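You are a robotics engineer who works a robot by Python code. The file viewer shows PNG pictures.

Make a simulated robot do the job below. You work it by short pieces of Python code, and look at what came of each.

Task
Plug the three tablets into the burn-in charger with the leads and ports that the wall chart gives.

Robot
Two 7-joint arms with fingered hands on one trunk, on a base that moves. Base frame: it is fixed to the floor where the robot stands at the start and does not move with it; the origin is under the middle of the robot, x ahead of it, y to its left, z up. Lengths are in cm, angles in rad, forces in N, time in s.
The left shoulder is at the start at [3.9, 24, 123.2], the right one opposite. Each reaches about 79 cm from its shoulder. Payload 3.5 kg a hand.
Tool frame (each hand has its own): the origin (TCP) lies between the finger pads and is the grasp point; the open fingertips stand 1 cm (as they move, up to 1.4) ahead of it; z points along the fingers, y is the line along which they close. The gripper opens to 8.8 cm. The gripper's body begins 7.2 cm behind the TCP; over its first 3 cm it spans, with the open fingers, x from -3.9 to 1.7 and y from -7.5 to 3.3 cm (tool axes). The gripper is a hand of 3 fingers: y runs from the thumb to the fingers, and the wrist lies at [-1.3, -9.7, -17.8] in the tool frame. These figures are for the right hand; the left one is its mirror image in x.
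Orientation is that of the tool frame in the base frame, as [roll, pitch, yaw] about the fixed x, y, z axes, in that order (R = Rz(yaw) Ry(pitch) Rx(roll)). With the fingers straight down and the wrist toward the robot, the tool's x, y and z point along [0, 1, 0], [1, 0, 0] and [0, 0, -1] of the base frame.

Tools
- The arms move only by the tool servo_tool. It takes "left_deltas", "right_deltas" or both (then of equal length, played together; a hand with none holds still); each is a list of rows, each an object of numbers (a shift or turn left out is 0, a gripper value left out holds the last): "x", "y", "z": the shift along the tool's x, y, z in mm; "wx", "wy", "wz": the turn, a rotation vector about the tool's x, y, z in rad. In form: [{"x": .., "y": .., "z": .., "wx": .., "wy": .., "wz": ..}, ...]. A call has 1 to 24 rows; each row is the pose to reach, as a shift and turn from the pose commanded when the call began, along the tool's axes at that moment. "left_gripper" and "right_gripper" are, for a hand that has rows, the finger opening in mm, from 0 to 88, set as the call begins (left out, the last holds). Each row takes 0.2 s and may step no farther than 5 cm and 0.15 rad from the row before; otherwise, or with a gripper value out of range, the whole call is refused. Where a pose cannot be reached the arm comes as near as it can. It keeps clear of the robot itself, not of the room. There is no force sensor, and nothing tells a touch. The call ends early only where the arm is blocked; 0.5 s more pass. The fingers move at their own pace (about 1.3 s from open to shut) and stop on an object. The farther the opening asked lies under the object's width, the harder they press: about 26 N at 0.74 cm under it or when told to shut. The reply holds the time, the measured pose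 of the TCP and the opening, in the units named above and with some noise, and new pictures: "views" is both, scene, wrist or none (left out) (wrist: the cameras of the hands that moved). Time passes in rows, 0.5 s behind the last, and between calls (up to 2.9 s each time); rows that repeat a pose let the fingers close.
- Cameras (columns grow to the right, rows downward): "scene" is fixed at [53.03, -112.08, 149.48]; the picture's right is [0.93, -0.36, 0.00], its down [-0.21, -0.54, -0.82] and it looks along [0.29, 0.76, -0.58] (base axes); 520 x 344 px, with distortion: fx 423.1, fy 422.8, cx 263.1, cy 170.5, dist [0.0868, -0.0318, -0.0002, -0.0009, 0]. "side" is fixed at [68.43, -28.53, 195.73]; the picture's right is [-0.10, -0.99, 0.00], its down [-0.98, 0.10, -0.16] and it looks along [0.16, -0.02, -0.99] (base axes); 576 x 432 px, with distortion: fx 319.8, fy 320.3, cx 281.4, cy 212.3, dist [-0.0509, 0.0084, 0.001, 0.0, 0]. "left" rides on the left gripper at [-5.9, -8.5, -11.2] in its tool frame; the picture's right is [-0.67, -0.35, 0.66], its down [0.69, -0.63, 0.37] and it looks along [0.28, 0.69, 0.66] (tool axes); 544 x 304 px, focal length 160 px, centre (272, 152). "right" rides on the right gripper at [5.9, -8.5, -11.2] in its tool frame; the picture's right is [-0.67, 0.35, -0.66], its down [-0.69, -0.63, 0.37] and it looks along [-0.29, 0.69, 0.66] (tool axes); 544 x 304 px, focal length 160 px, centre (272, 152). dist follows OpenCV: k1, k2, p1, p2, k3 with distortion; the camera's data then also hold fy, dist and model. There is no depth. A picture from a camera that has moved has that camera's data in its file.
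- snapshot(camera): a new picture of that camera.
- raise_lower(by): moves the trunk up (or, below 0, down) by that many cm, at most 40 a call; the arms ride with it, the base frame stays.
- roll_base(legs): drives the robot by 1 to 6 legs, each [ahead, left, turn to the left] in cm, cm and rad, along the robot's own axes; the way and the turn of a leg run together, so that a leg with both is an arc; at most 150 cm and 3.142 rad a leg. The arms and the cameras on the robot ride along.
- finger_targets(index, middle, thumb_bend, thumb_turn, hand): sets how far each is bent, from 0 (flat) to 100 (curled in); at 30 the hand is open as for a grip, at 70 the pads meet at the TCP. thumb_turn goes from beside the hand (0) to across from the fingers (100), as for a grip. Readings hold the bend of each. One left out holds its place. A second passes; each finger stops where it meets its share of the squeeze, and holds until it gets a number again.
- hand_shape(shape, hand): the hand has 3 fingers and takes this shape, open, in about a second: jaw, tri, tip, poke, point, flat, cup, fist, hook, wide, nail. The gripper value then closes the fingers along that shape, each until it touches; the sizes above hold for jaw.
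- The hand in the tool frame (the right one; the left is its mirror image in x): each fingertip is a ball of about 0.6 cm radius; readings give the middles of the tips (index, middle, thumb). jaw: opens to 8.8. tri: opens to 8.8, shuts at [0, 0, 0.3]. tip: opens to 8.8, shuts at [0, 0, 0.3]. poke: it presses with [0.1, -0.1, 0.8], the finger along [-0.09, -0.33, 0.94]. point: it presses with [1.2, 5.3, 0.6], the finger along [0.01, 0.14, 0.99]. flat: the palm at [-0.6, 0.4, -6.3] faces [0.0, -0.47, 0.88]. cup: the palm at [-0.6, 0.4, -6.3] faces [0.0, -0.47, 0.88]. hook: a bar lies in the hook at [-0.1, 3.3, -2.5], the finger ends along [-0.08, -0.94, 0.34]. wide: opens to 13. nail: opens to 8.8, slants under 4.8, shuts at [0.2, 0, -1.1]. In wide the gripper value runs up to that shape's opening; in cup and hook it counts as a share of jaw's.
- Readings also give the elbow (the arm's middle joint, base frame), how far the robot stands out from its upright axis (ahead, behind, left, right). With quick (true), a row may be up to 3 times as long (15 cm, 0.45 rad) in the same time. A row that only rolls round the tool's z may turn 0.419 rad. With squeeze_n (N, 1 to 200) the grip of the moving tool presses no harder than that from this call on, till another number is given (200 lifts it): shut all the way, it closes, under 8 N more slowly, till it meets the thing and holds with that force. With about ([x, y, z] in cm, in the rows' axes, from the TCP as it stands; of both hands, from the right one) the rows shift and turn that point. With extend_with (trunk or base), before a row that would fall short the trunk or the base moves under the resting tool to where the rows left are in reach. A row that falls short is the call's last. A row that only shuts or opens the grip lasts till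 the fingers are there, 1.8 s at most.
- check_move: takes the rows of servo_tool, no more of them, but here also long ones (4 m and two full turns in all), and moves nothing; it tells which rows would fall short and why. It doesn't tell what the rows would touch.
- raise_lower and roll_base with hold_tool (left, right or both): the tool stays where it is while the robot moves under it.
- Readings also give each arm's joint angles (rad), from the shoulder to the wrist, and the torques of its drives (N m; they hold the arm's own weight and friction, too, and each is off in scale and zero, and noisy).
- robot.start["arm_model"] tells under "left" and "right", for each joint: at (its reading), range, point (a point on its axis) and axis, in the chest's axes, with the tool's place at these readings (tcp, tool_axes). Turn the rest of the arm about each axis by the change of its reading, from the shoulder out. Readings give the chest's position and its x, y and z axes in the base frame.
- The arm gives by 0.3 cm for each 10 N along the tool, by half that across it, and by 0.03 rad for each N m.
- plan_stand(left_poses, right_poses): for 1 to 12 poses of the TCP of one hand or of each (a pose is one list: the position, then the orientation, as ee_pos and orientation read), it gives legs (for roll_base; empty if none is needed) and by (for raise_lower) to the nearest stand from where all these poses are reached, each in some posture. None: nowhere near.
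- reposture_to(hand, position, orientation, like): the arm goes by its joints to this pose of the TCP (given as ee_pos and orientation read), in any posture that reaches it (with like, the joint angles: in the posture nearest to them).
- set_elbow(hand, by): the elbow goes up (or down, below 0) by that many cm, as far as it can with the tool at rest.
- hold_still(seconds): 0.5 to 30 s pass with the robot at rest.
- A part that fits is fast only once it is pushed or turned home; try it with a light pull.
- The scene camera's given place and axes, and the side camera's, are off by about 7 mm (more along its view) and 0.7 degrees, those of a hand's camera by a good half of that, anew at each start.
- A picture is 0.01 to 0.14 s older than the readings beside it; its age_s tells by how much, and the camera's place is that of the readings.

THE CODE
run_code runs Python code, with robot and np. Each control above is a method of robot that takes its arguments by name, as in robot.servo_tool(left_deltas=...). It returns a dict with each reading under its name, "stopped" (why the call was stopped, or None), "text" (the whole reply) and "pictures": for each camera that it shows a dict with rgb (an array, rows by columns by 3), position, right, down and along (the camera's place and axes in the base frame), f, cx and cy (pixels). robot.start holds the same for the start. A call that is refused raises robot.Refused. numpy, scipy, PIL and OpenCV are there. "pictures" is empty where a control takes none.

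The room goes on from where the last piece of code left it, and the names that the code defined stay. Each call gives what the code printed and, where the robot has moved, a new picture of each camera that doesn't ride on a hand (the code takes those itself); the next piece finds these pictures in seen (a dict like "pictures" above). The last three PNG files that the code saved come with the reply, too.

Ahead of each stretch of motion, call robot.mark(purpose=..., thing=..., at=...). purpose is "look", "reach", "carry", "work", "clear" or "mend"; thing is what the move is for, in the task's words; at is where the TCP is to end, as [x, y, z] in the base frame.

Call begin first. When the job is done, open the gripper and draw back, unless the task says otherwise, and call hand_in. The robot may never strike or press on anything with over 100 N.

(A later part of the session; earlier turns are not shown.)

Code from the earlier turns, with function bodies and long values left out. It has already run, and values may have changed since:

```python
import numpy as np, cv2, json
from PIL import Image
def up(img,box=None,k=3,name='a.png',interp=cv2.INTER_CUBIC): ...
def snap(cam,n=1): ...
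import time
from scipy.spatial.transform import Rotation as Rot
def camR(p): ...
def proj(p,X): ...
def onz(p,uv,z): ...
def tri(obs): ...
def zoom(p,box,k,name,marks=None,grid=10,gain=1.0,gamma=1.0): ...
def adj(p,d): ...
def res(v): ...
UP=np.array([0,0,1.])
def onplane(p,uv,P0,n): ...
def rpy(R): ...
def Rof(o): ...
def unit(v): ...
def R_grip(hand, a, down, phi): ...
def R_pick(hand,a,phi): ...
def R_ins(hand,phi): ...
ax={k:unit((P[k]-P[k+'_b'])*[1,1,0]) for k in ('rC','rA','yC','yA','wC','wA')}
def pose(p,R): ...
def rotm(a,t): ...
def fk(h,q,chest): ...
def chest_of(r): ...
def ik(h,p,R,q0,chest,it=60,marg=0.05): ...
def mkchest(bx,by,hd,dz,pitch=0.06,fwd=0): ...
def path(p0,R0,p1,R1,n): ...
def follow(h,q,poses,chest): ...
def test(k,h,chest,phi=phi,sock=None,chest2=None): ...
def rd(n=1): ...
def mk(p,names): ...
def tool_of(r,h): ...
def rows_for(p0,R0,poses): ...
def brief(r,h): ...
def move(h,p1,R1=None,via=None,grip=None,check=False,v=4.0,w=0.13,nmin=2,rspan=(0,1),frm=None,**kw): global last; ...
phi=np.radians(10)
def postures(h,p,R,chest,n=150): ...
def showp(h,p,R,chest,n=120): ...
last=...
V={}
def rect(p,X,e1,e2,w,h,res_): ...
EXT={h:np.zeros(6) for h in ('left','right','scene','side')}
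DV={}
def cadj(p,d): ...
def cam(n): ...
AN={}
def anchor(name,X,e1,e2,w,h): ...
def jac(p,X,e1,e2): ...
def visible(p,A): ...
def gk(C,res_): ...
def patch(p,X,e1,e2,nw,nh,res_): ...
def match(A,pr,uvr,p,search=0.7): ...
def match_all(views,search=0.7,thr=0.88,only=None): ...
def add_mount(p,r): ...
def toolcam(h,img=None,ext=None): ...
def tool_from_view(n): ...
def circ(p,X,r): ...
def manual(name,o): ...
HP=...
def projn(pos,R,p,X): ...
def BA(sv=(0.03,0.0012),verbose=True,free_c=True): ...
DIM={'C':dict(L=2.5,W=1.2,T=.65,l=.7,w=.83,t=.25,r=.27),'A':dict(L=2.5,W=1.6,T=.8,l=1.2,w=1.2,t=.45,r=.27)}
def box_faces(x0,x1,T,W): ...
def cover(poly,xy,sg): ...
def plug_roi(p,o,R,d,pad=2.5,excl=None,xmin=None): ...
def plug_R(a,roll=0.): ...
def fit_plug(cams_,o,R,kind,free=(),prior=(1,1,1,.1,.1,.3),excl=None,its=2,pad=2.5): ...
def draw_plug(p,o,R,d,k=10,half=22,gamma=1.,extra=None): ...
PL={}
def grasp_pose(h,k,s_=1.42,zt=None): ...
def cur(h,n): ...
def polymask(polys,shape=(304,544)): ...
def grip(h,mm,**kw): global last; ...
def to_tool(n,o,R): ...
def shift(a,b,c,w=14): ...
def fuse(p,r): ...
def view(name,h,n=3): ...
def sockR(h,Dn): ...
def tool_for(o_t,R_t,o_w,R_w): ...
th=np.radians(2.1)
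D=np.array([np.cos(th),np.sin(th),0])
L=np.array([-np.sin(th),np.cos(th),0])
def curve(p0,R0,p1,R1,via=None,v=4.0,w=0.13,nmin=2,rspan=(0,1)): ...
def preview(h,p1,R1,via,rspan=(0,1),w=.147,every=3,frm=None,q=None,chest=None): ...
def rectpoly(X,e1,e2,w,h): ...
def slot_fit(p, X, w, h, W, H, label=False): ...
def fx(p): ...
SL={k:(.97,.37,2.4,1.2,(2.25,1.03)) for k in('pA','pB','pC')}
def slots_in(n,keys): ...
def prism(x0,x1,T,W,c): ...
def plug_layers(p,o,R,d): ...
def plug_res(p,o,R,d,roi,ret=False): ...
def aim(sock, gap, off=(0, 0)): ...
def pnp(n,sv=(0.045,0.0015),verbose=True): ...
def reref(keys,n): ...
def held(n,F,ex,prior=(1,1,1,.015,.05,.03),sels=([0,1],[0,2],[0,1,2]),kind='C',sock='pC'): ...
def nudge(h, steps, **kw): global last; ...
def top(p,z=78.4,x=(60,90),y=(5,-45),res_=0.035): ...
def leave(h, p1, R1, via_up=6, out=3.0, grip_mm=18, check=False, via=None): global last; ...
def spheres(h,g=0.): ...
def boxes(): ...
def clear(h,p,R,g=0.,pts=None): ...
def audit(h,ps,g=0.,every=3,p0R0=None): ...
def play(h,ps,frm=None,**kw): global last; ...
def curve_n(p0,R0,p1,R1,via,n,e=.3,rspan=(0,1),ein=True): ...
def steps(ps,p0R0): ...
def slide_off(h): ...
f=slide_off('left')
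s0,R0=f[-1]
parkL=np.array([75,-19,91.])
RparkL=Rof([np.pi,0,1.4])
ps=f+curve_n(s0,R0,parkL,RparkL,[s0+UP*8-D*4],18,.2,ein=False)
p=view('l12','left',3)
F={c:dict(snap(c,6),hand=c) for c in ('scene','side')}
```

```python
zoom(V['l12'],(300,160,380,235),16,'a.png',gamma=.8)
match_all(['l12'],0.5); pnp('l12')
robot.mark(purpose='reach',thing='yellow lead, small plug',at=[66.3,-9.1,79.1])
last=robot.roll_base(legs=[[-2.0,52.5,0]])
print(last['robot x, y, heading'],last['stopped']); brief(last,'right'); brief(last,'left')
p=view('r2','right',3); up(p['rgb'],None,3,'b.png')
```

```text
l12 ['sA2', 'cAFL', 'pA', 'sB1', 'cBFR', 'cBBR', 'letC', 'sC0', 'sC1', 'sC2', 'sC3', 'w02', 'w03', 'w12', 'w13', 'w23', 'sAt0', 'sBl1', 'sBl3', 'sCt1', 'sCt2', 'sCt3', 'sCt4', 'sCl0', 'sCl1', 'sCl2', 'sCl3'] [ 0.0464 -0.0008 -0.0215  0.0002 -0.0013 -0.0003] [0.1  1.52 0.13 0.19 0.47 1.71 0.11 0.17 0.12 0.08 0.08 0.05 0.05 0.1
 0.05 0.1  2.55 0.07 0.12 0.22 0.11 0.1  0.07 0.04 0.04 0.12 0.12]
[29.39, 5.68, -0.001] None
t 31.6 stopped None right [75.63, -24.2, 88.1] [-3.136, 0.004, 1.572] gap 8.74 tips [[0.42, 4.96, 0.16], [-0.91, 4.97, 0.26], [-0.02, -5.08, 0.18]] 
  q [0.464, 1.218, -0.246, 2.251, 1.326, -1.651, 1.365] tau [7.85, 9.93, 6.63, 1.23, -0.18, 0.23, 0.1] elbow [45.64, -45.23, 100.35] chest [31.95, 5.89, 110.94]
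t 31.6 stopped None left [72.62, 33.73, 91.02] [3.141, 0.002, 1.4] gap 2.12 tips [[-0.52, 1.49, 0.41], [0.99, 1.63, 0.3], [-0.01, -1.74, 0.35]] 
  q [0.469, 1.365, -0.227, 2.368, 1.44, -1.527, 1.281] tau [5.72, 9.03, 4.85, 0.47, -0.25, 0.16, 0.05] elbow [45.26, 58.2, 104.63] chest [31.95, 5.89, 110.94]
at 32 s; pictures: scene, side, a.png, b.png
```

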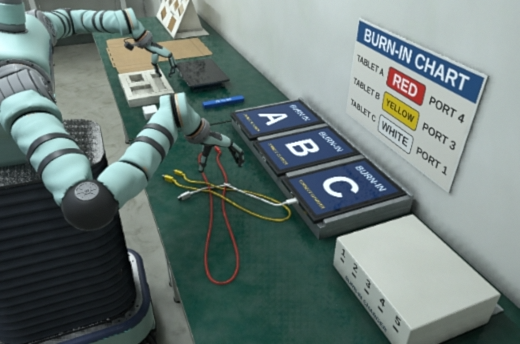

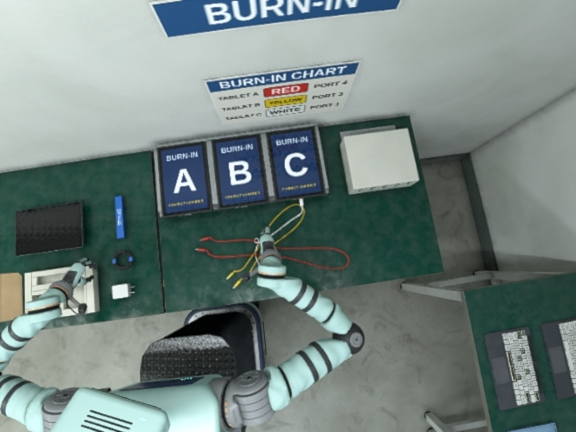

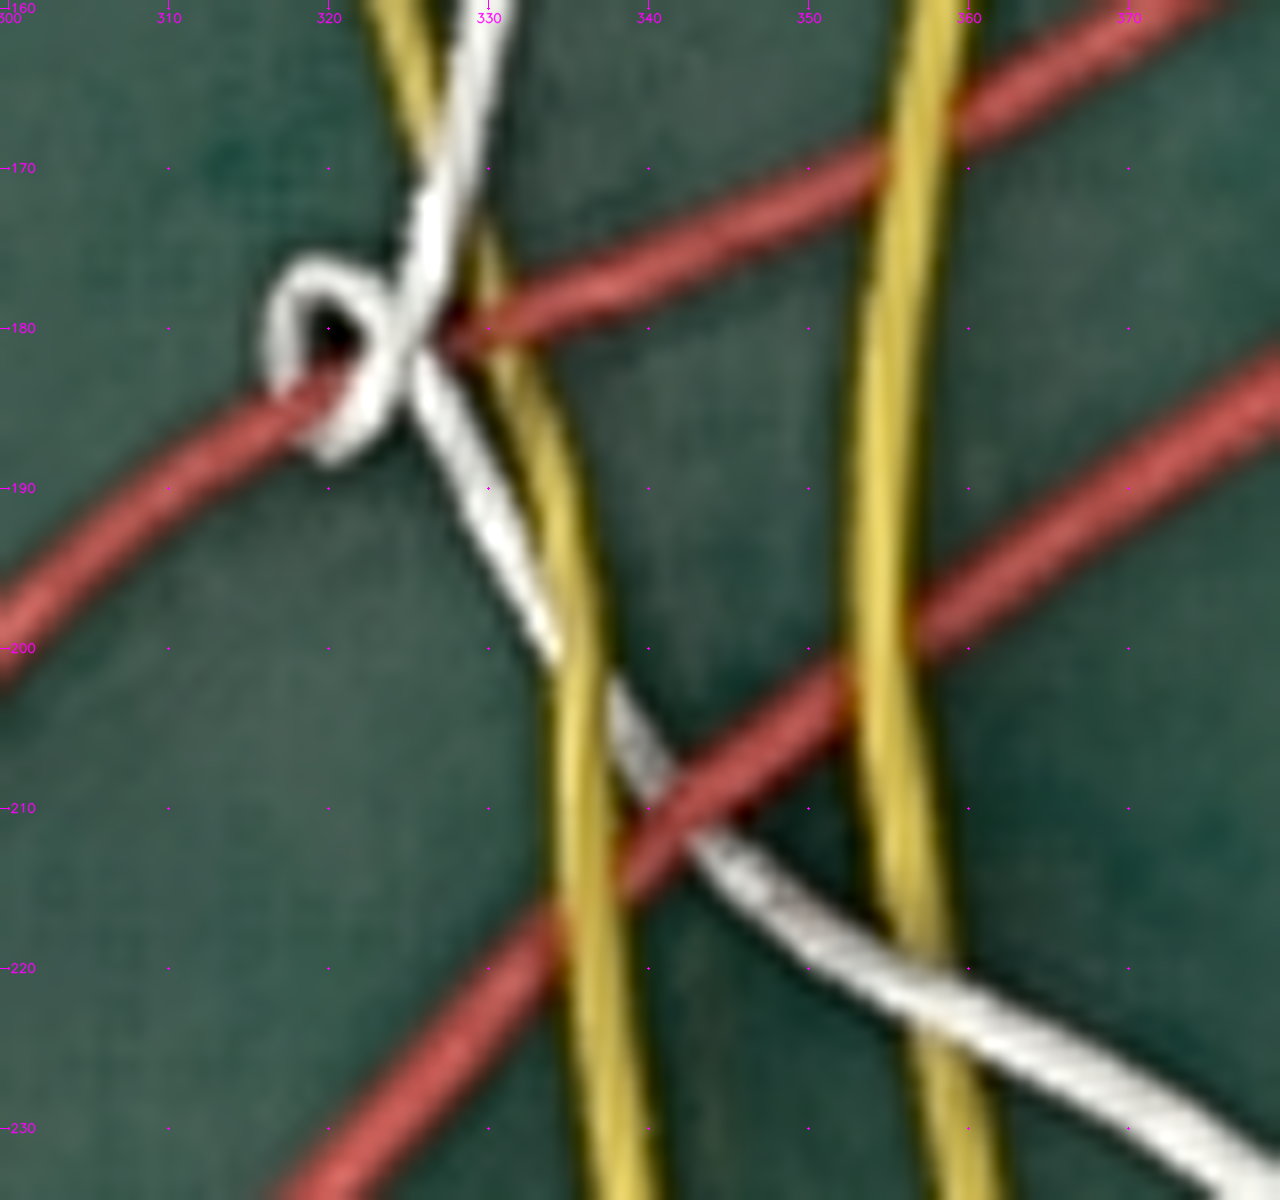

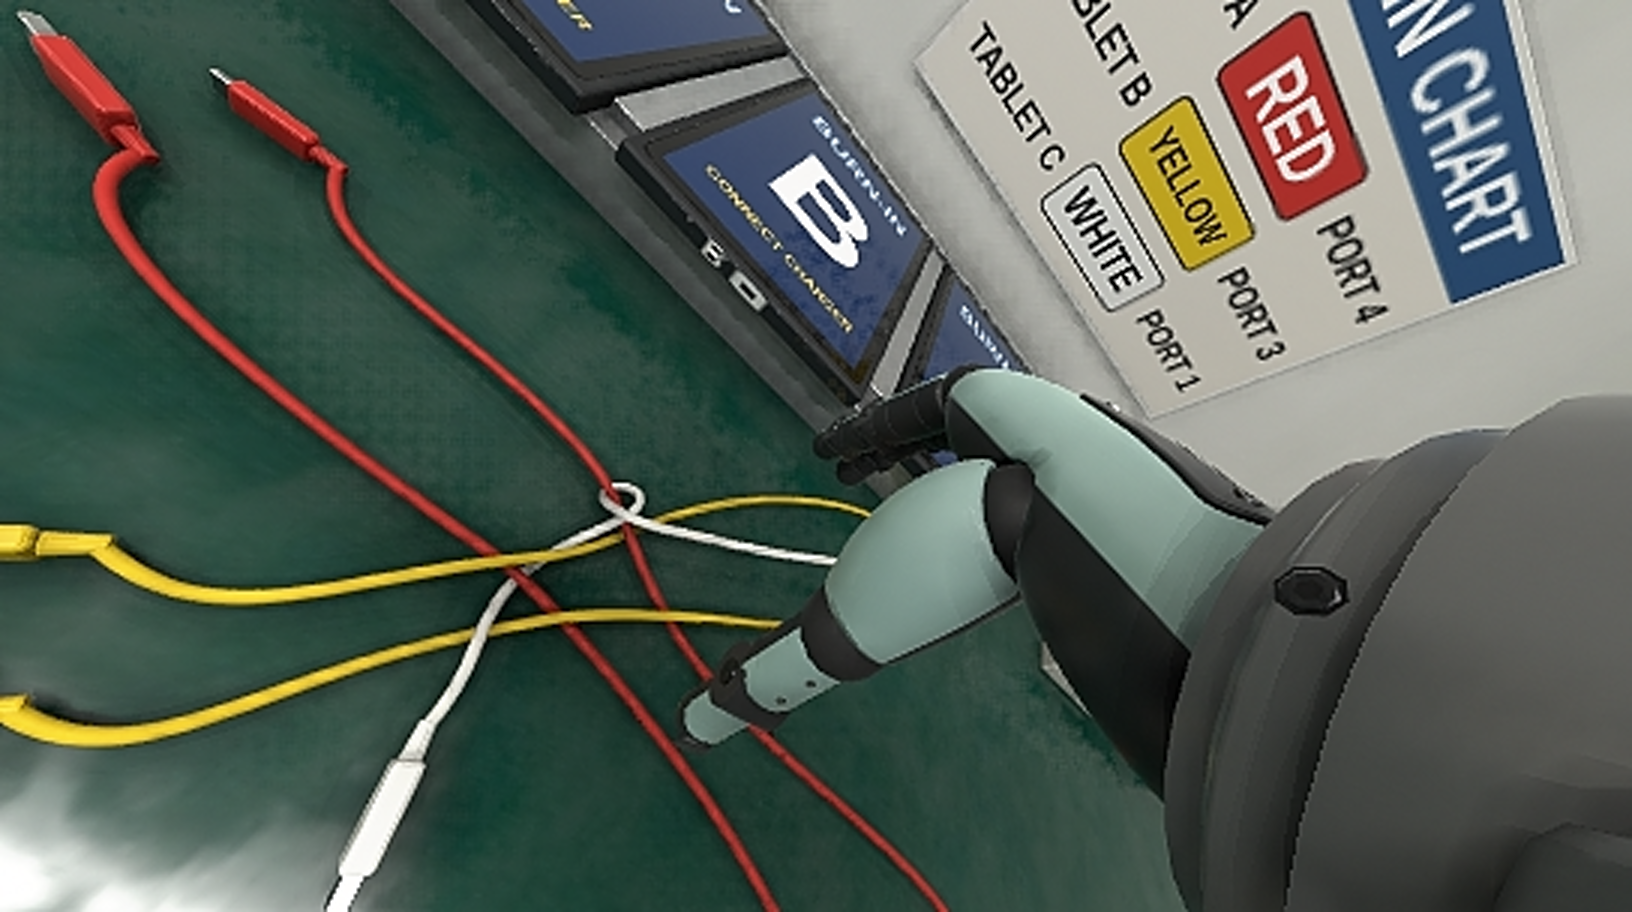

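```python
from scipy.optimize._numdiff import approx_derivative, group_columns
OLD={}
def drop(n):
    OLD[n]=V.pop(n)
    for A in AN.values(): A['obs'].pop(n,None)
for n in ('l8','l9','l10','l11'): drop(n)
MOVED={'C'}
def tab_of(k):
    if k[0] in 'sc' and k[1] in 'ABC': return k[1]
    if k[:-1] in('let','p','n') and k[-1] in 'ABC': return k[-1]
def live(): return [k for k in AN if tab_of(k) not in MOVED]
for k,A in AN.items():
    if tab_of(k)=='C': A['obs'].pop('l12',None)
def BA(sv=(0.045,0.0015),verbose=True,its=6):
    names=[k for k,A in AN.items() if len(A['obs'])>=2]; hv=[n for n in V if V[n]['hand'] in('left','right')]
    hs=['left','right','scene','side']; ix={k:i for i,k in enumerate(names)}
    byv={n:([ix[k] for k in names if n in AN[k]['obs']],np.array([AN[k]['obs'][n] for k in names if n in AN[k]['obs']]),np.array([0.8 if AN[k].get('manual') else (0.5 if k[0]=='c' else 0.25) for k in names if n in AN[k]['obs']])) for n in V}
    R0={n:camR(V[n]) for n in V}
    o1=24; o2=o1+6*len(hv); o3=o2+3*len(HP); o4=o3+10
    g=lambda pre:[ix[k] for k in names if k.startswith(pre)]
    face=g('port')+g('dig')+g('txt'); scr=g('let')+g('s'); prt=[ix['port%d'%i] for i in range(1,6)]; tp=[ix[k] for k in('pA','pB','pC') if k in ix]; wall=g('w')
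    def res(v,split=False):
        X=v[o4:].reshape(-1,3); r=[]; per={}
        for n in V:
            i,uv,sg=byv[n]; d=v[6*hs.index(V[n]['hand']):][:6].copy()
            if n in hv: d+=v[o1+6*hv.index(n):][:6]
            if not len(i): continue
            e=projn(V[n]['position']+R0[n].T@d[:3],Rot.from_rotvec(d[3:]).as_matrix()@R0[n],V[n],X[i])-uv
            per[n]=e; r.append((e/sg[:,None]).ravel())
        if split: return per
        for i,h in enumerate(hs):
            sp,sr=(0.3,0.005) if i<2 else (0.6,0.008)
            r+= [v[6*i:6*i+3]/sp,v[6*i+3:6*i+6]/sr]
        dv=v[o1:o2].reshape(-1,6); r+=[dv[:,:3].ravel()/sv[0],dv[:,3:].ravel()/sv[1]]
        hp=v[o2:o3].reshape(-1,3)
        r+=[(proj(toolcam('left',ext=v[:6]),hp*[-1,1,1])-np.array([x[1] for x in HP])).ravel()/.5,(proj(toolcam('right',ext=v[6:12]),hp)-np.array([x[2] for x in HP])).ravel()/.5]
        r.append(((hp-np.array([x[0] for x in HP]))/np.array([x[3] for x in HP])[:,None]).ravel())
        a1,a2,a3,pitch,d1,d2,d3,z1,z2,z3=v[o3:o4]
        for idx,a,d_,s_ in ((face,a1,d1,.02),(tp,a2,d2,.05),(wall,a3,d3,.05)):
            r.append((X[idx]@np.array([np.cos(a),np.sin(a),0])-d_)/s_)
        r+=[(X[scr,2]-z1)/.02,(X[prt,2]-z2)/.015,(X[tp,2]-z3)/.015,(np.linalg.norm(np.diff(X[prt],axis=0),axis=1)-pitch)/.02]
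        return np.concatenate(r)
    X0=np.array([AN[k]['X'] for k in names])
    v=np.concatenate([EXT[h] for h in hs]+[DV.get(n,np.zeros(6)) for n in hv]+[np.array([x[0] for x in HP]).ravel(),[th,th,th,4.4,(X0[face]@D).mean(),(X0[tp]@D).mean(),(X0[wall]@D).mean(),X0[scr,2].mean(),X0[prt,2].mean(),X0[tp,2].mean()],X0.ravel()])
    nim=2*sum(len(byv[n][0]) for n in V); S=None
    for it in range(its):
        r=res(v)
        if S is None:
            J=approx_derivative(res,v,method='2-point',abs_step=1e-6); S=(np.abs(J)>0); 
            from scipy.sparse import csc_matrix; S=csc_matrix(S); G=group_columns(S)
        else: J=approx_derivative(res,v,method='2-point',abs_step=1e-6,sparsity=(S,G)).toarray()
        m=np.repeat(np.linalg.norm(r[:nim].reshape(-1,2),axis=1),2); w=np.ones(len(r)); w[:nim]=1/(1+m*m/3)
        H=J.T@(J*w[:,None]); v=v-np.linalg.solve(H+1e-6*np.eye(len(v)),J.T@(w*r))
    for i,h in enumerate(hs): EXT[h]=v[6*i:6*i+6].copy()
    for i,n in enumerate(hv): DV[n]=v[o1+6*i:o1+6*i+6].copy()
    for k in names: AN[k]['X']=v[o4+3*ix[k]:o4+3*ix[k]+3].copy()
    sd=np.sqrt(np.diag(np.linalg.inv(H+1e-6*np.eye(len(v)))))
    per=res(v,True)
    for n,e in per.items():
        for i,ee in zip(byv[n][0],e):
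            k=names[i]
            if np.linalg.norm(ee)>1.2 and not AN[k].get('manual') and AN[k]['ref'][0]!=n: AN[k]['obs'].pop(n)
    if verbose:
        for i,h in enumerate(hs[:2]): print(h,EXT[h].round(4),'sd',sd[6*i:6*i+3].round(3))
        print('angles',np.degrees(v[o3:o3+3]).round(2),v[o3+3:o4].round(2))
        print({n:(len(e),float(np.median(np.linalg.norm(e,axis=1)).round(2))) for n,e in per.items()})
        for k in ('port1','port3','port4','pA','pB','pC'): print(k,AN[k]['X'].round(2),sd[o4+3*ix[k]:o4+3*ix[k]+3].round(2),list(AN[k]['obs']))
def addview(n,search=0.5,ba=True,verbose=True):
    match_all([n],search,only=live())
    if len([k for k,A in AN.items() if n in A['obs'] and len(A['obs'])>=3])>=1: pnp(n,verbose=False)
    for k in SL:
        if n in AN[k]['obs']: slots_in(n,[k])
    if ba: BA(verbose=verbose)
    print(n,[k for k,A in AN.items() if n in A['obs']],DV.get(n,np.zeros(6)).round(3))
t0=time.time(); slots_in('l12',['pA']); addview('r2'); print(time.time()-t0)
F={c:dict(snap(c,6),hand=c) for c in ('scene','side')}
o=AN['tipyC']['X']-ax['yC']*.6; o[2]=78.6
cs=[cam('l2'),cam('r0'),cam('l0'),fx(F['scene']),fx(F['side'])]
o,R,d,sd,c=fit_plug(cs,o,plug_R(ax['yC']),'C',its=3,prior=(1,1,.3,.05,.05,.3)); PL['yC']=(o,R,d); print(o.round(2),np.degrees(rpy(R)).round(1),sd.round(2))
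Image.fromarray(np.hstack([draw_plug(p,o,R,d,8,20) for p in cs])).save('a.png')
```

```text
left [ 0.146  -0.189   0.5008 -0.0006  0.0042 -0.0007] sd [0.038 0.044 0.06 ]
right [ 0.3158 -0.0955  0.1052  0.0017 -0.0022  0.0041] sd [0.05  0.052 0.089]
angles [2.1  2.09 2.04] [  4.4   89.75  89.76 118.26  83.47  82.76  82.76]
{'l0': (36, 0.16), 'r0': (57, 0.09), 'l1': (28, 0.07), 'r1': (14, 0.06), 'l2': (16, 0.1), 'scene': (86, 0.08), 'side': (74, 0.08), 'l3': (19, 0.1), 'l4': (20, 0.09), 'l5': (19, 0.1), 'l6': (8, 0.07), 'l7': (9, 0.06), 'l12': (15, 0.08), 'r2': (27, 0.06)}
port1 [ 91.98 -59.41  82.75] [0.06 0.05 0.06] ['l1', 'l2', 'scene', 'r1', 'l3', 'l4', 'l5']
port3 [ 92.31 -68.2   82.76] [0.06 0.06 0.06] ['scene', 'r1', 'l2', 'l3', 'l4', 'l5']
port4 [ 92.47 -72.6   82.76] [0.07 0.06 0.06] ['scene', 'r1', 'l4', 'l5']
pA [89.71  3.25 82.76] [0.09 0.07 0.06] ['l0', 'r0', 'l12']
pB [ 90.44 -17.22  82.76] [0.07 0.05 0.06] ['r0', 'l0', 'r2']
pC [ 91.21 -37.75  82.76] [0.05 0.05 0.06] ['r0', 'l1', 'l3', 'l4', 'l6']
r2 ['cAFR', 'letB', 'sB0', 'sB1', 'sB2', 'cBFL', 'cBFR', 'cBBR', 'pB', 'w12', 'w13', 'w21', 'w22', 'w23', 'w30', 'w31', 'w32', 'w33', 'w40', 'w41', 'w42', 'w43', 'sBt1', 'sBl0', 'sBl1', 'sBl2', 'sBl3'] [ 0.02  -0.012  0.015  0.     0.    -0.   ]
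4.131673574447632
[65.61 -7.98 78.57] [ -4.5   4.9 131. ] [0.01 0.02 0.03 0.01 0.02 0.01]
at 32 s; pictures: a.png
```

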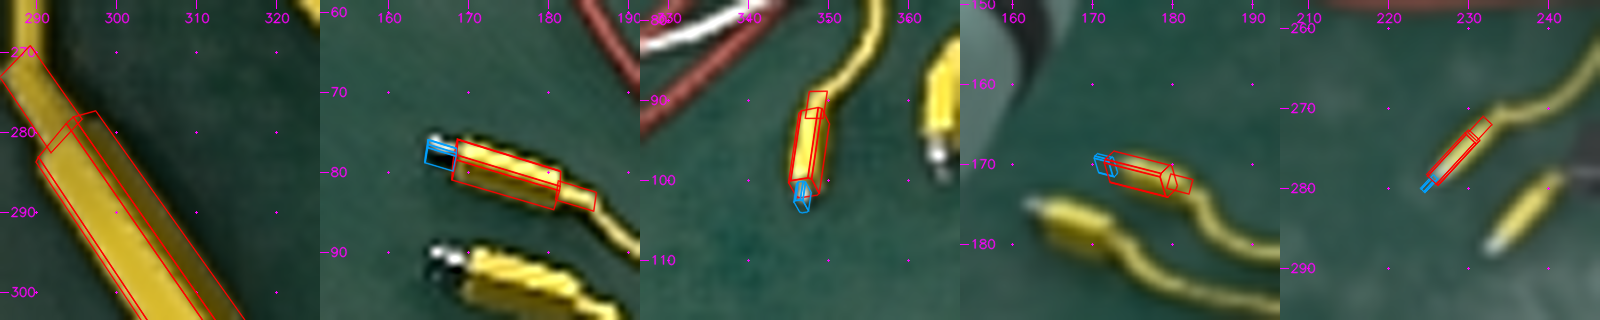

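```python
def refit_fixed(k,F=None,sel=('scene','side'),o=None,R=None,extra=(),excl=None,prior=(1,1,.1,.05,.05,.3)):
    F=F or {c:dict(snap(c,5),hand=c) for c in sel}
    if o is None: o,R,_=PL[k]
    cs=list(extra)+[fx(F[c]) for c in sel]
    o,R,d,sd,c=fit_plug(cs,o,R,k[1],its=3,prior=prior,excl=excl); PL[k]=(o,R,d); print(k,o.round(2),np.degrees(rpy(R)).round(1),sd.round(2))
    Image.fromarray(np.hstack([draw_plug(p,o,R,d,10,20) for p in cs])).save('a.png')
o=PL['yC'][0]+[.3,-.3,0]; o[2]=78.6
refit_fixed('yC',F,o=o,R=plug_R(ax['yC']))
ZT=78.03
g,Rp=grasp_pose('right','yC',1.42); print(g)
p0,R0=tool_of(last,'right'); hov=g-Rp[:,2]*2.2
ps=curve(p0,R0,hov,Rp,[hov-Rp[:,2]*8],3.5,.12); audit('right',ps,2.4,2)
```

```text
yC [66.13 -8.75 78.69] [ -1.7  -0.9 128.7] [0.06 0.03 0.07 0.04 0.03 0.02]
[67.02031441 -9.8613131  79.1       ]
1 [ 73.  -19.6  88.2] {'tray': (14.8, 4), 'charger': (38.0, 6), 'table': (9.2, 1)} elb [ 46. -45. 100.] [ 0.48  1.18 -0.29  2.35  1.34 -1.65  1.36] 0.0
3 [ 69.8 -14.2  86.9] {'tray': (16.9, 6), 'charger': (41.9, 17), 'table': (7.9, 1)} elb [ 47. -43.  97.] [ 0.48  1.1  -0.36  2.43  1.34 -1.61  1.25] 0.0
5 [ 67.8 -11.   84. ] {'tray': (17.9, 6), 'charger': (42.3, 17), 'table': (4.9, 1)} elb [ 46. -42.  95.] [ 0.42  1.02 -0.41  2.4   1.31 -1.47  0.99] 0.0
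7 [ 67.3 -10.2  81.3] {'tray': (18.3, 6), 'charger': (42.3, 18), 'table': (2.2, 1)} elb [ 45. -42.  93.] [ 0.37  0.98 -0.43  2.33  1.33 -1.35  0.75] 0.0
8 every row is in reach
at 32 s; pictures: scene, side, a.png
```

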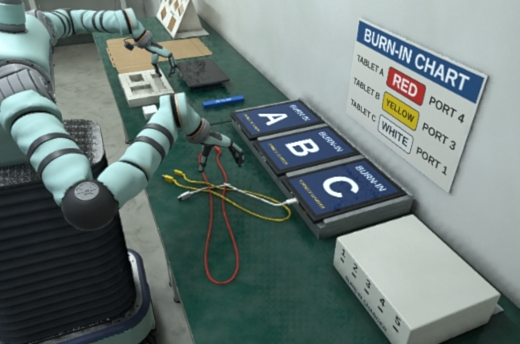

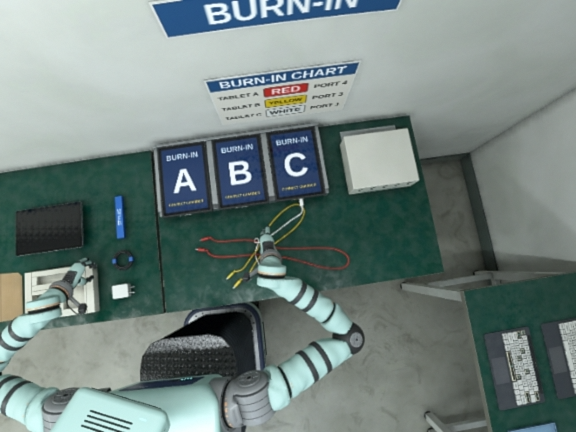

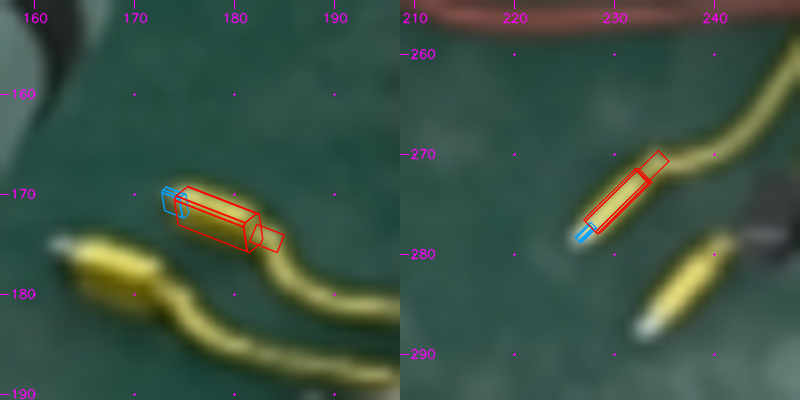

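```python
robot.mark(purpose='reach',thing='yellow lead, small plug',at=[67.0,-9.9,79.1])
play('right',ps,frm=tool_from_view('r2'),right_gripper=24)
p=view('r3','right',4); addview('r3',verbose=False)
up(p['rgb'],None,3,'b.png')
Image.fromarray(draw_plug(cam('r3'),*PL['yC'],12,36)).save('a.png')
```

```text
t 34.3 stopped None right [67.16, -10.32, 81.37] [3.14, -0.174, 2.244] gap 2.35 tips [[0.51, 1.81, 0.35], [-0.9, 1.84, 0.36], [-0.03, -1.84, 0.29]] 
  q [0.38, 0.993, -0.442, 2.34, 1.316, -1.351, 0.77] tau [7.58, 7.46, 6.05, 3.09, 0.16, 0.46, 0.13] elbow [44.85, -42.19, 93.41] chest [31.91, 5.85, 110.94]
  err [-0.1  -0.16  0.1 ] [ 0.001 -0.002 -0.003]
r3 ['letA', 'sA0', 'sA1', 'sA2', 'sA3', 'pA', 'sB0', 'nA', 'sAt2', 'sAt3', 'sAt4', 'sAl0', 'sAl1', 'sAl2', 'sAl3'] [ 0.006 -0.     0.005 -0.     0.     0.   ]
at 34 s; pictures: scene, side, b.png, a.png
```

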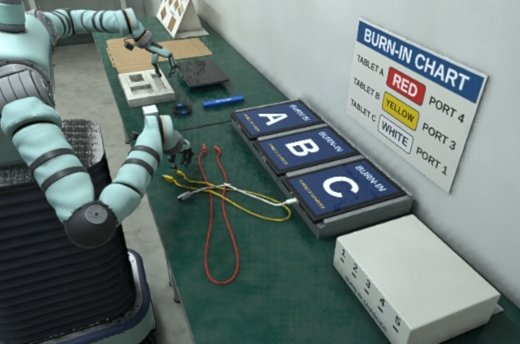

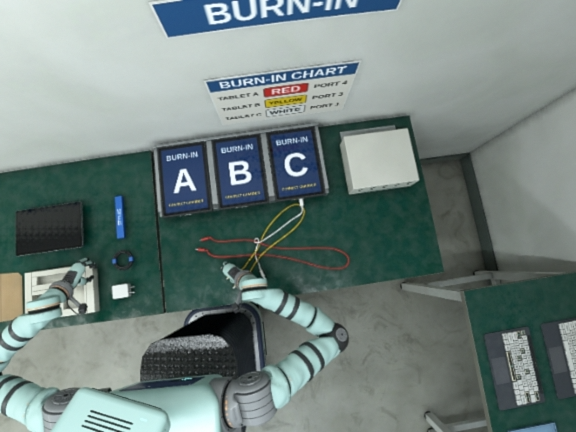

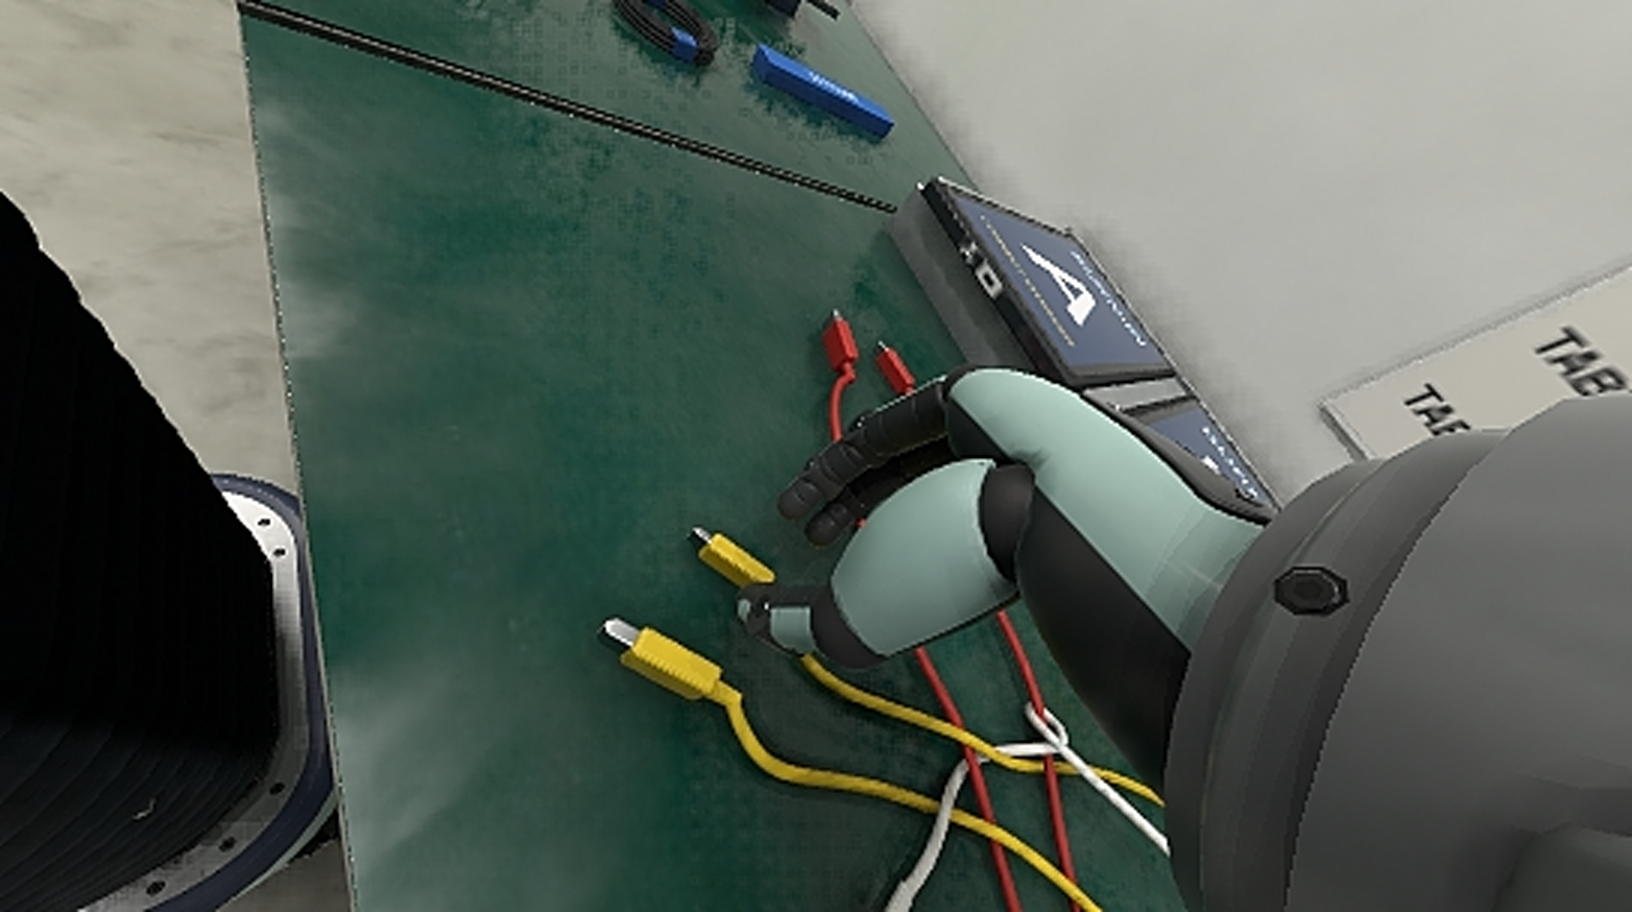

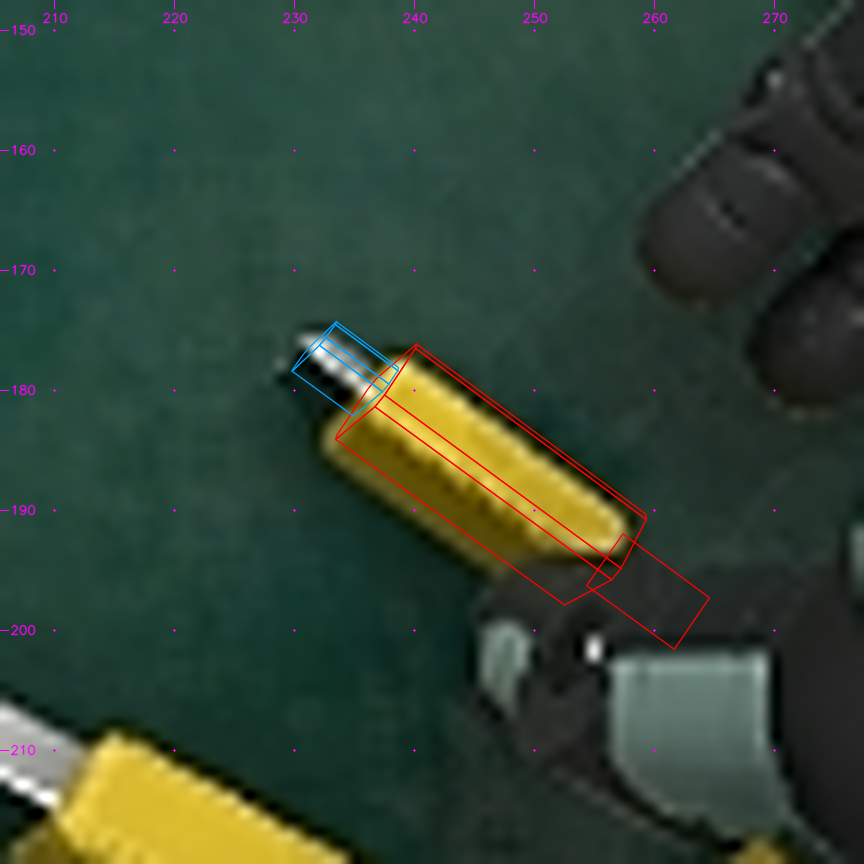

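```python
exR=polymask([[(245,193),(275,192),(275,225),(243,225)]])
o,R,_=PL['yC']
refit_fixed('yC',F,o=o-[0,0,.08],R=plug_R(R[:,0]*[1,1,0]),extra=[cam('r3')],excl=[exR,None,None],prior=(1,1,.15,.03,.03,.3))
g,Rp=grasp_pose('right','yC',1.42,79.15); print(g)
move('right',g,Rp,v=1.2,via=[g-Rp[:,2]*1.0],frm=tool_from_view('r3'))
p=view('r4','right',3); addview('r4',ba=False); e=tool_from_view('r4')[0]-g; print(e)
if np.abs(e).max()<0.22:
    grip('right',0)
    p=view('r5','right',3); addview('r5',ba=False)
    Image.fromarray(np.hstack([draw_plug(cam(n),*PL['yC'],12,32) for n in ('r4','r5')])).save('b.png')
```

```text
yC [66.   -8.74 78.62] [  2.1  -0.8 129.7] [0.01 0.03 0.05 0.02 0.02 0.01]
[66.90507052 -9.82861147 79.15      ]
t 35.3 stopped None right [66.98, -9.66, 79.24] [-3.141, -0.173, 2.263] gap 2.35 tips [[0.51, 1.81, 0.35], [-0.84, 1.84, 0.29], [-0.03, -1.84, 0.29]] 
  q [0.347, 0.942, -0.464, 2.306, 1.271, -1.33, 0.703] tau [7.08, 6.72, 4.24, 2.73, 0.01, 0.2, 0.07] elbow [43.99, -41.03, 91.99] chest [31.89, 5.86, 110.92]
  err [0.07 0.17 0.09] [-0.002 -0.001 -0.   ]
r4 ['sA3', 'pA', 'nA', 'sAt1', 'sAt3', 'sAt4', 'sAl0', 'sAl1'] [-0.015 -0.014  0.011 -0.     0.001  0.   ]
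[0.02366736 0.15021798 0.04863669]
t 37.0 stopped None right [66.94, -9.77, 79.06] [-3.141, -0.173, 2.263] gap 0.01 tips [[0.47, 0.47, 0.43], [-1.27, 0.47, 0.32], [-0.01, -0.78, 0.22]] 
  q [0.347, 0.942, -0.464, 2.306, 1.269, -1.332, 0.703] tau [7.65, 6.71, 5.15, 2.67, 0.07, 0.29, 0.05] elbow [44.23, -40.9, 91.94] chest [31.9, 5.86, 110.91]
r5 ['sA2', 'sA3', 'pA', 'nA', 'sAt3', 'sAt4', 'sAl1'] [-0.011 -0.025 -0.009 -0.001  0.     0.001]
at 37 s; pictures: scene, side, a.png, b.png
```

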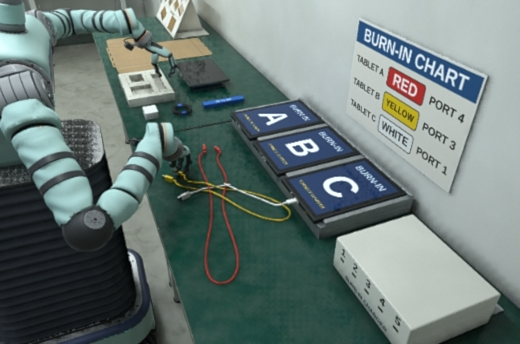

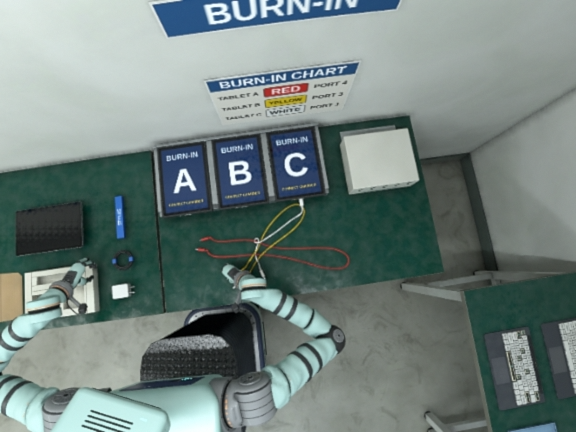

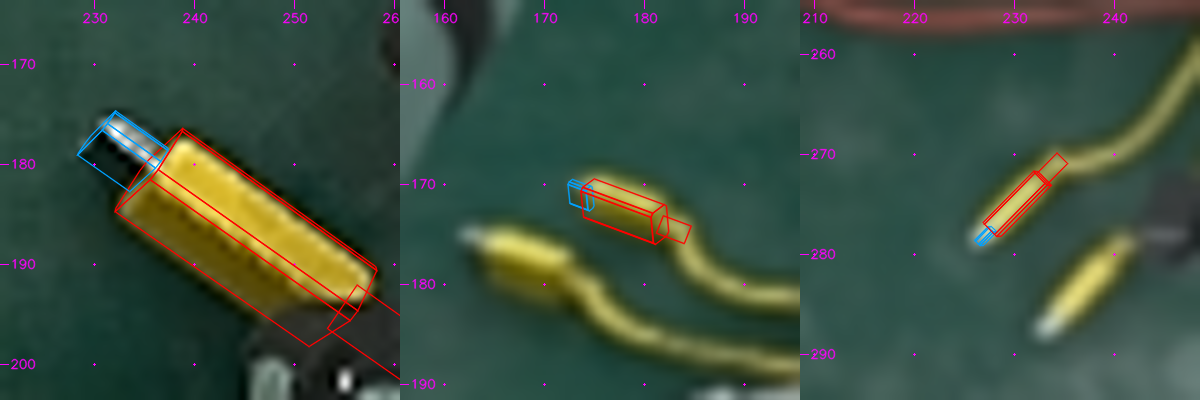

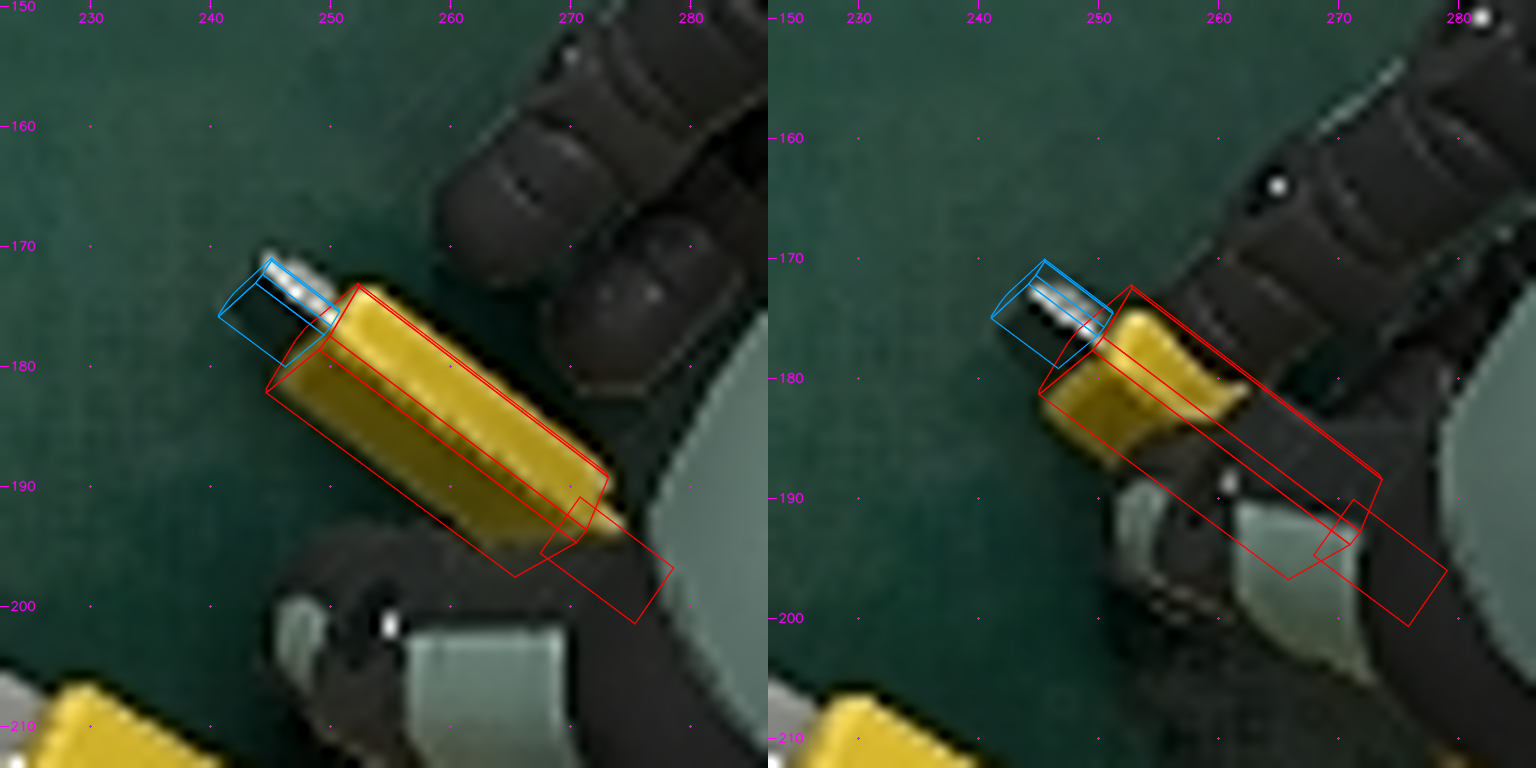

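```python
a=unit([.985,0,.174]); R_t=np.stack([a,[0,1,0],np.cross(a,[0,1,0])],1); o_t=np.array([1.15,-.12,.75])
pre,Rpre=tool_for(o_t,R_t,AN['pB']['X']-D*7.5+UP*2.6,sockR(None,D))
p0,R0=tool_of(last,'right')
ps=curve(p0,R0,pre,Rpre,[p0+[1,-1,10],pre+[-5,2,3]],4,.145,rspan=(0.04,1)); audit('right',ps,0.6,3)
```

```text
2 [ 67.3 -10.1  81.2] {'tray': (18.3, 8), 'charger': (41.8, 18), 'table': (2.1, 1)} elb [ 45. -42.  93.] [ 0.39  0.98 -0.43  2.3   1.37 -1.37  0.8 ] 0.0
5 [ 68.3 -10.8  83.7] {'tray': (16.9, 8), 'charger': (39.9, 18), 'table': (4.3, 1)} elb [ 47. -42.  95.] [ 0.46  1.04 -0.4   2.24  1.58 -1.41  1.05] 0.0
8 [ 70.2 -12.   85.8] {'tray': (15.2, 8), 'charger': (37.5, 18), 'table': (6.2, 1)} elb [ 48. -43.  98.] [ 0.53  1.1  -0.38  2.12  1.81 -1.43  1.29] 0.0
11 [ 72.8 -13.6  87. ] {'tray': (12.8, 7), 'charger': (33.2, 14), 'table': (7.0, 4)} elb [ 49. -43.  99.] [ 0.58  1.13 -0.4   1.95  2.02 -1.43  1.5 ] 0.0
14 [ 75.8 -15.2  87.2] {'tray': (10.2, 7), 'charger': (28.6, 14), 'table': (6.4, 6)} elb [ 49. -43.  99.] [ 0.62  1.14 -0.44  1.77  2.2  -1.42  1.7 ] 0.0
17 [ 78.5 -16.6  86.7] {'tray': (8.5, 7), 'charger': (24.9, 14), 'table': (5.3, 6)} elb [ 50. -43.  99.] [ 0.64  1.13 -0.48  1.62  2.33 -1.4   1.89] 0.0
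20 [ 80.5 -17.6  85.9] {'tray': (7.9, 7), 'charger': (22.6, 14), 'table': (4.3, 6)} elb [ 50. -43.  99.] [ 0.65  1.11 -0.52  1.52  2.42 -1.37  2.05] 0.0
23 [ 81.7 -18.1  85.2] {'tray': (7.5, 5), 'charger': (21.6, 14), 'table': (3.6, 5)} elb [ 50. -42.  99.] [ 0.66  1.1  -0.54  1.47  2.46 -1.34  2.17] 0.01
24 every row is in reach
at 37 s; pictures: scene, side
```

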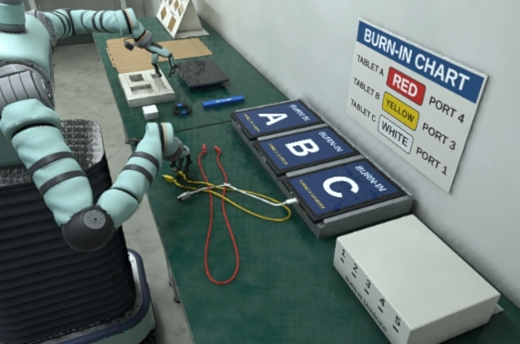

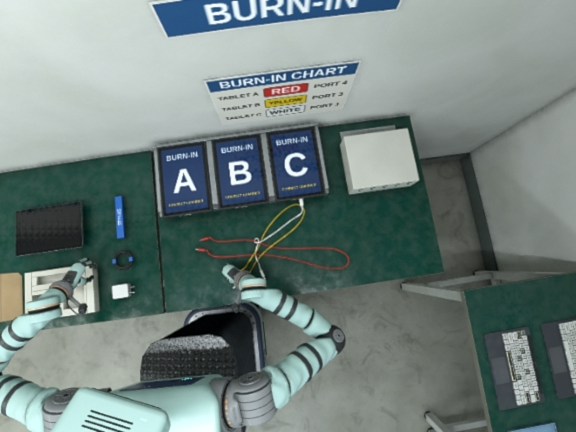

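```python
robot.mark(purpose='carry',thing='yellow lead, small plug to tablet B',at=[89.2,-17.8,82.7])
play('right',ps,frm=tool_from_view('r5'))
p=view('r6','right',6); F={c:dict(snap(c,6),hand=c) for c in ('scene','side')}
up(p['rgb'],None,3,'a.png'); addview('r6')
t,Rt=tool_from_view('r6'); o=t+Rt@o_t; R=Rt@R_t
Image.fromarray(np.hstack([draw_plug(p,o,R,DIM['C'],14,18) for p in (cam('r6'),fx(F['scene']),fx(F['side']))])).save('b.png')
```

```text
t 42.3 stopped None right [81.6, -18.12, 85.32] [-1.579, -0.002, -0.138] gap 0.01 tips [[0.48, 0.41, 0.46], [-0.86, 0.6, 0.31], [-0.01, -0.78, 0.22]] 
  q [0.658, 1.122, -0.553, 1.501, 2.456, -1.319, 2.173] tau [11.8, 9.7, 6.47, 1.84, 0.55, 0.29, 0.07] elbow [50.1, -42.86, 99.14] chest [31.94, 5.81, 110.99]
  err [-0.1  -0.04  0.08] [-0.008 -0.001  0.   ]
left [ 1.472e-01 -2.070e-01  5.189e-01 -4.000e-04  4.100e-03 -5.000e-04] sd [0.035 0.04  0.045]
right [ 0.332  -0.0742  0.1678  0.0008 -0.0021  0.0048] sd [0.036 0.04  0.051]
angles [2.12 2.09 2.06] [  4.4   89.75  89.79 118.27  83.45  82.73  82.74]
{'l0': (36, 0.13), 'r0': (57, 0.08), 'l1': (28, 0.07), 'r1': (14, 0.05), 'l2': (16, 0.09), 'scene': (86, 0.08), 'side': (73, 0.09), 'l3': (19, 0.1), 'l4': (19, 0.09), 'l5': (18, 0.09), 'l6': (8, 0.07), 'l7': (9, 0.06), 'l12': (14, 0.09), 'r2': (27, 0.06), 'r3': (15, 0.09), 'r4': (8, 0.08), 'r5': (7, 0.09), 'r6': (16, 0.09)}
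port1 [ 92.   -59.43  82.73] [0.05 0.05 0.05] ['l1', 'l2', 'scene', 'r1', 'l3', 'l4', 'l5']
port3 [ 92.33 -68.22  82.73] [0.06 0.05 0.05] ['scene', 'r1', 'l2', 'l3', 'l4', 'l5']
port4 [ 92.49 -72.61  82.73] [0.06 0.05 0.05] ['scene', 'r1', 'l4', 'l5']
pA [89.73  3.23 82.74] [0.09 0.06 0.04] ['l0', 'r0', 'l12', 'r3', 'r4', 'r5']
pB [ 90.47 -17.25  82.74] [0.07 0.04 0.04] ['r0', 'l0', 'r2']
pC [ 91.22 -37.76  82.74] [0.04 0.04 0.04] ['r0', 'l1', 'l3', 'l4', 'l6']
r6 ['letA', 'sA0', 'sA1', 'sA2', 'sA3', 'sB2', 'sAt2', 'sAt3', 'sAt4', 'sAl0', 'sAl1', 'sAl2', 'sAl3', 'sBt0', 'sBt1', 'sBl0'] [ 0.015  0.005  0.015 -0.    -0.001  0.001]
at 42 s; pictures: scene, side, a.png, b.png
```

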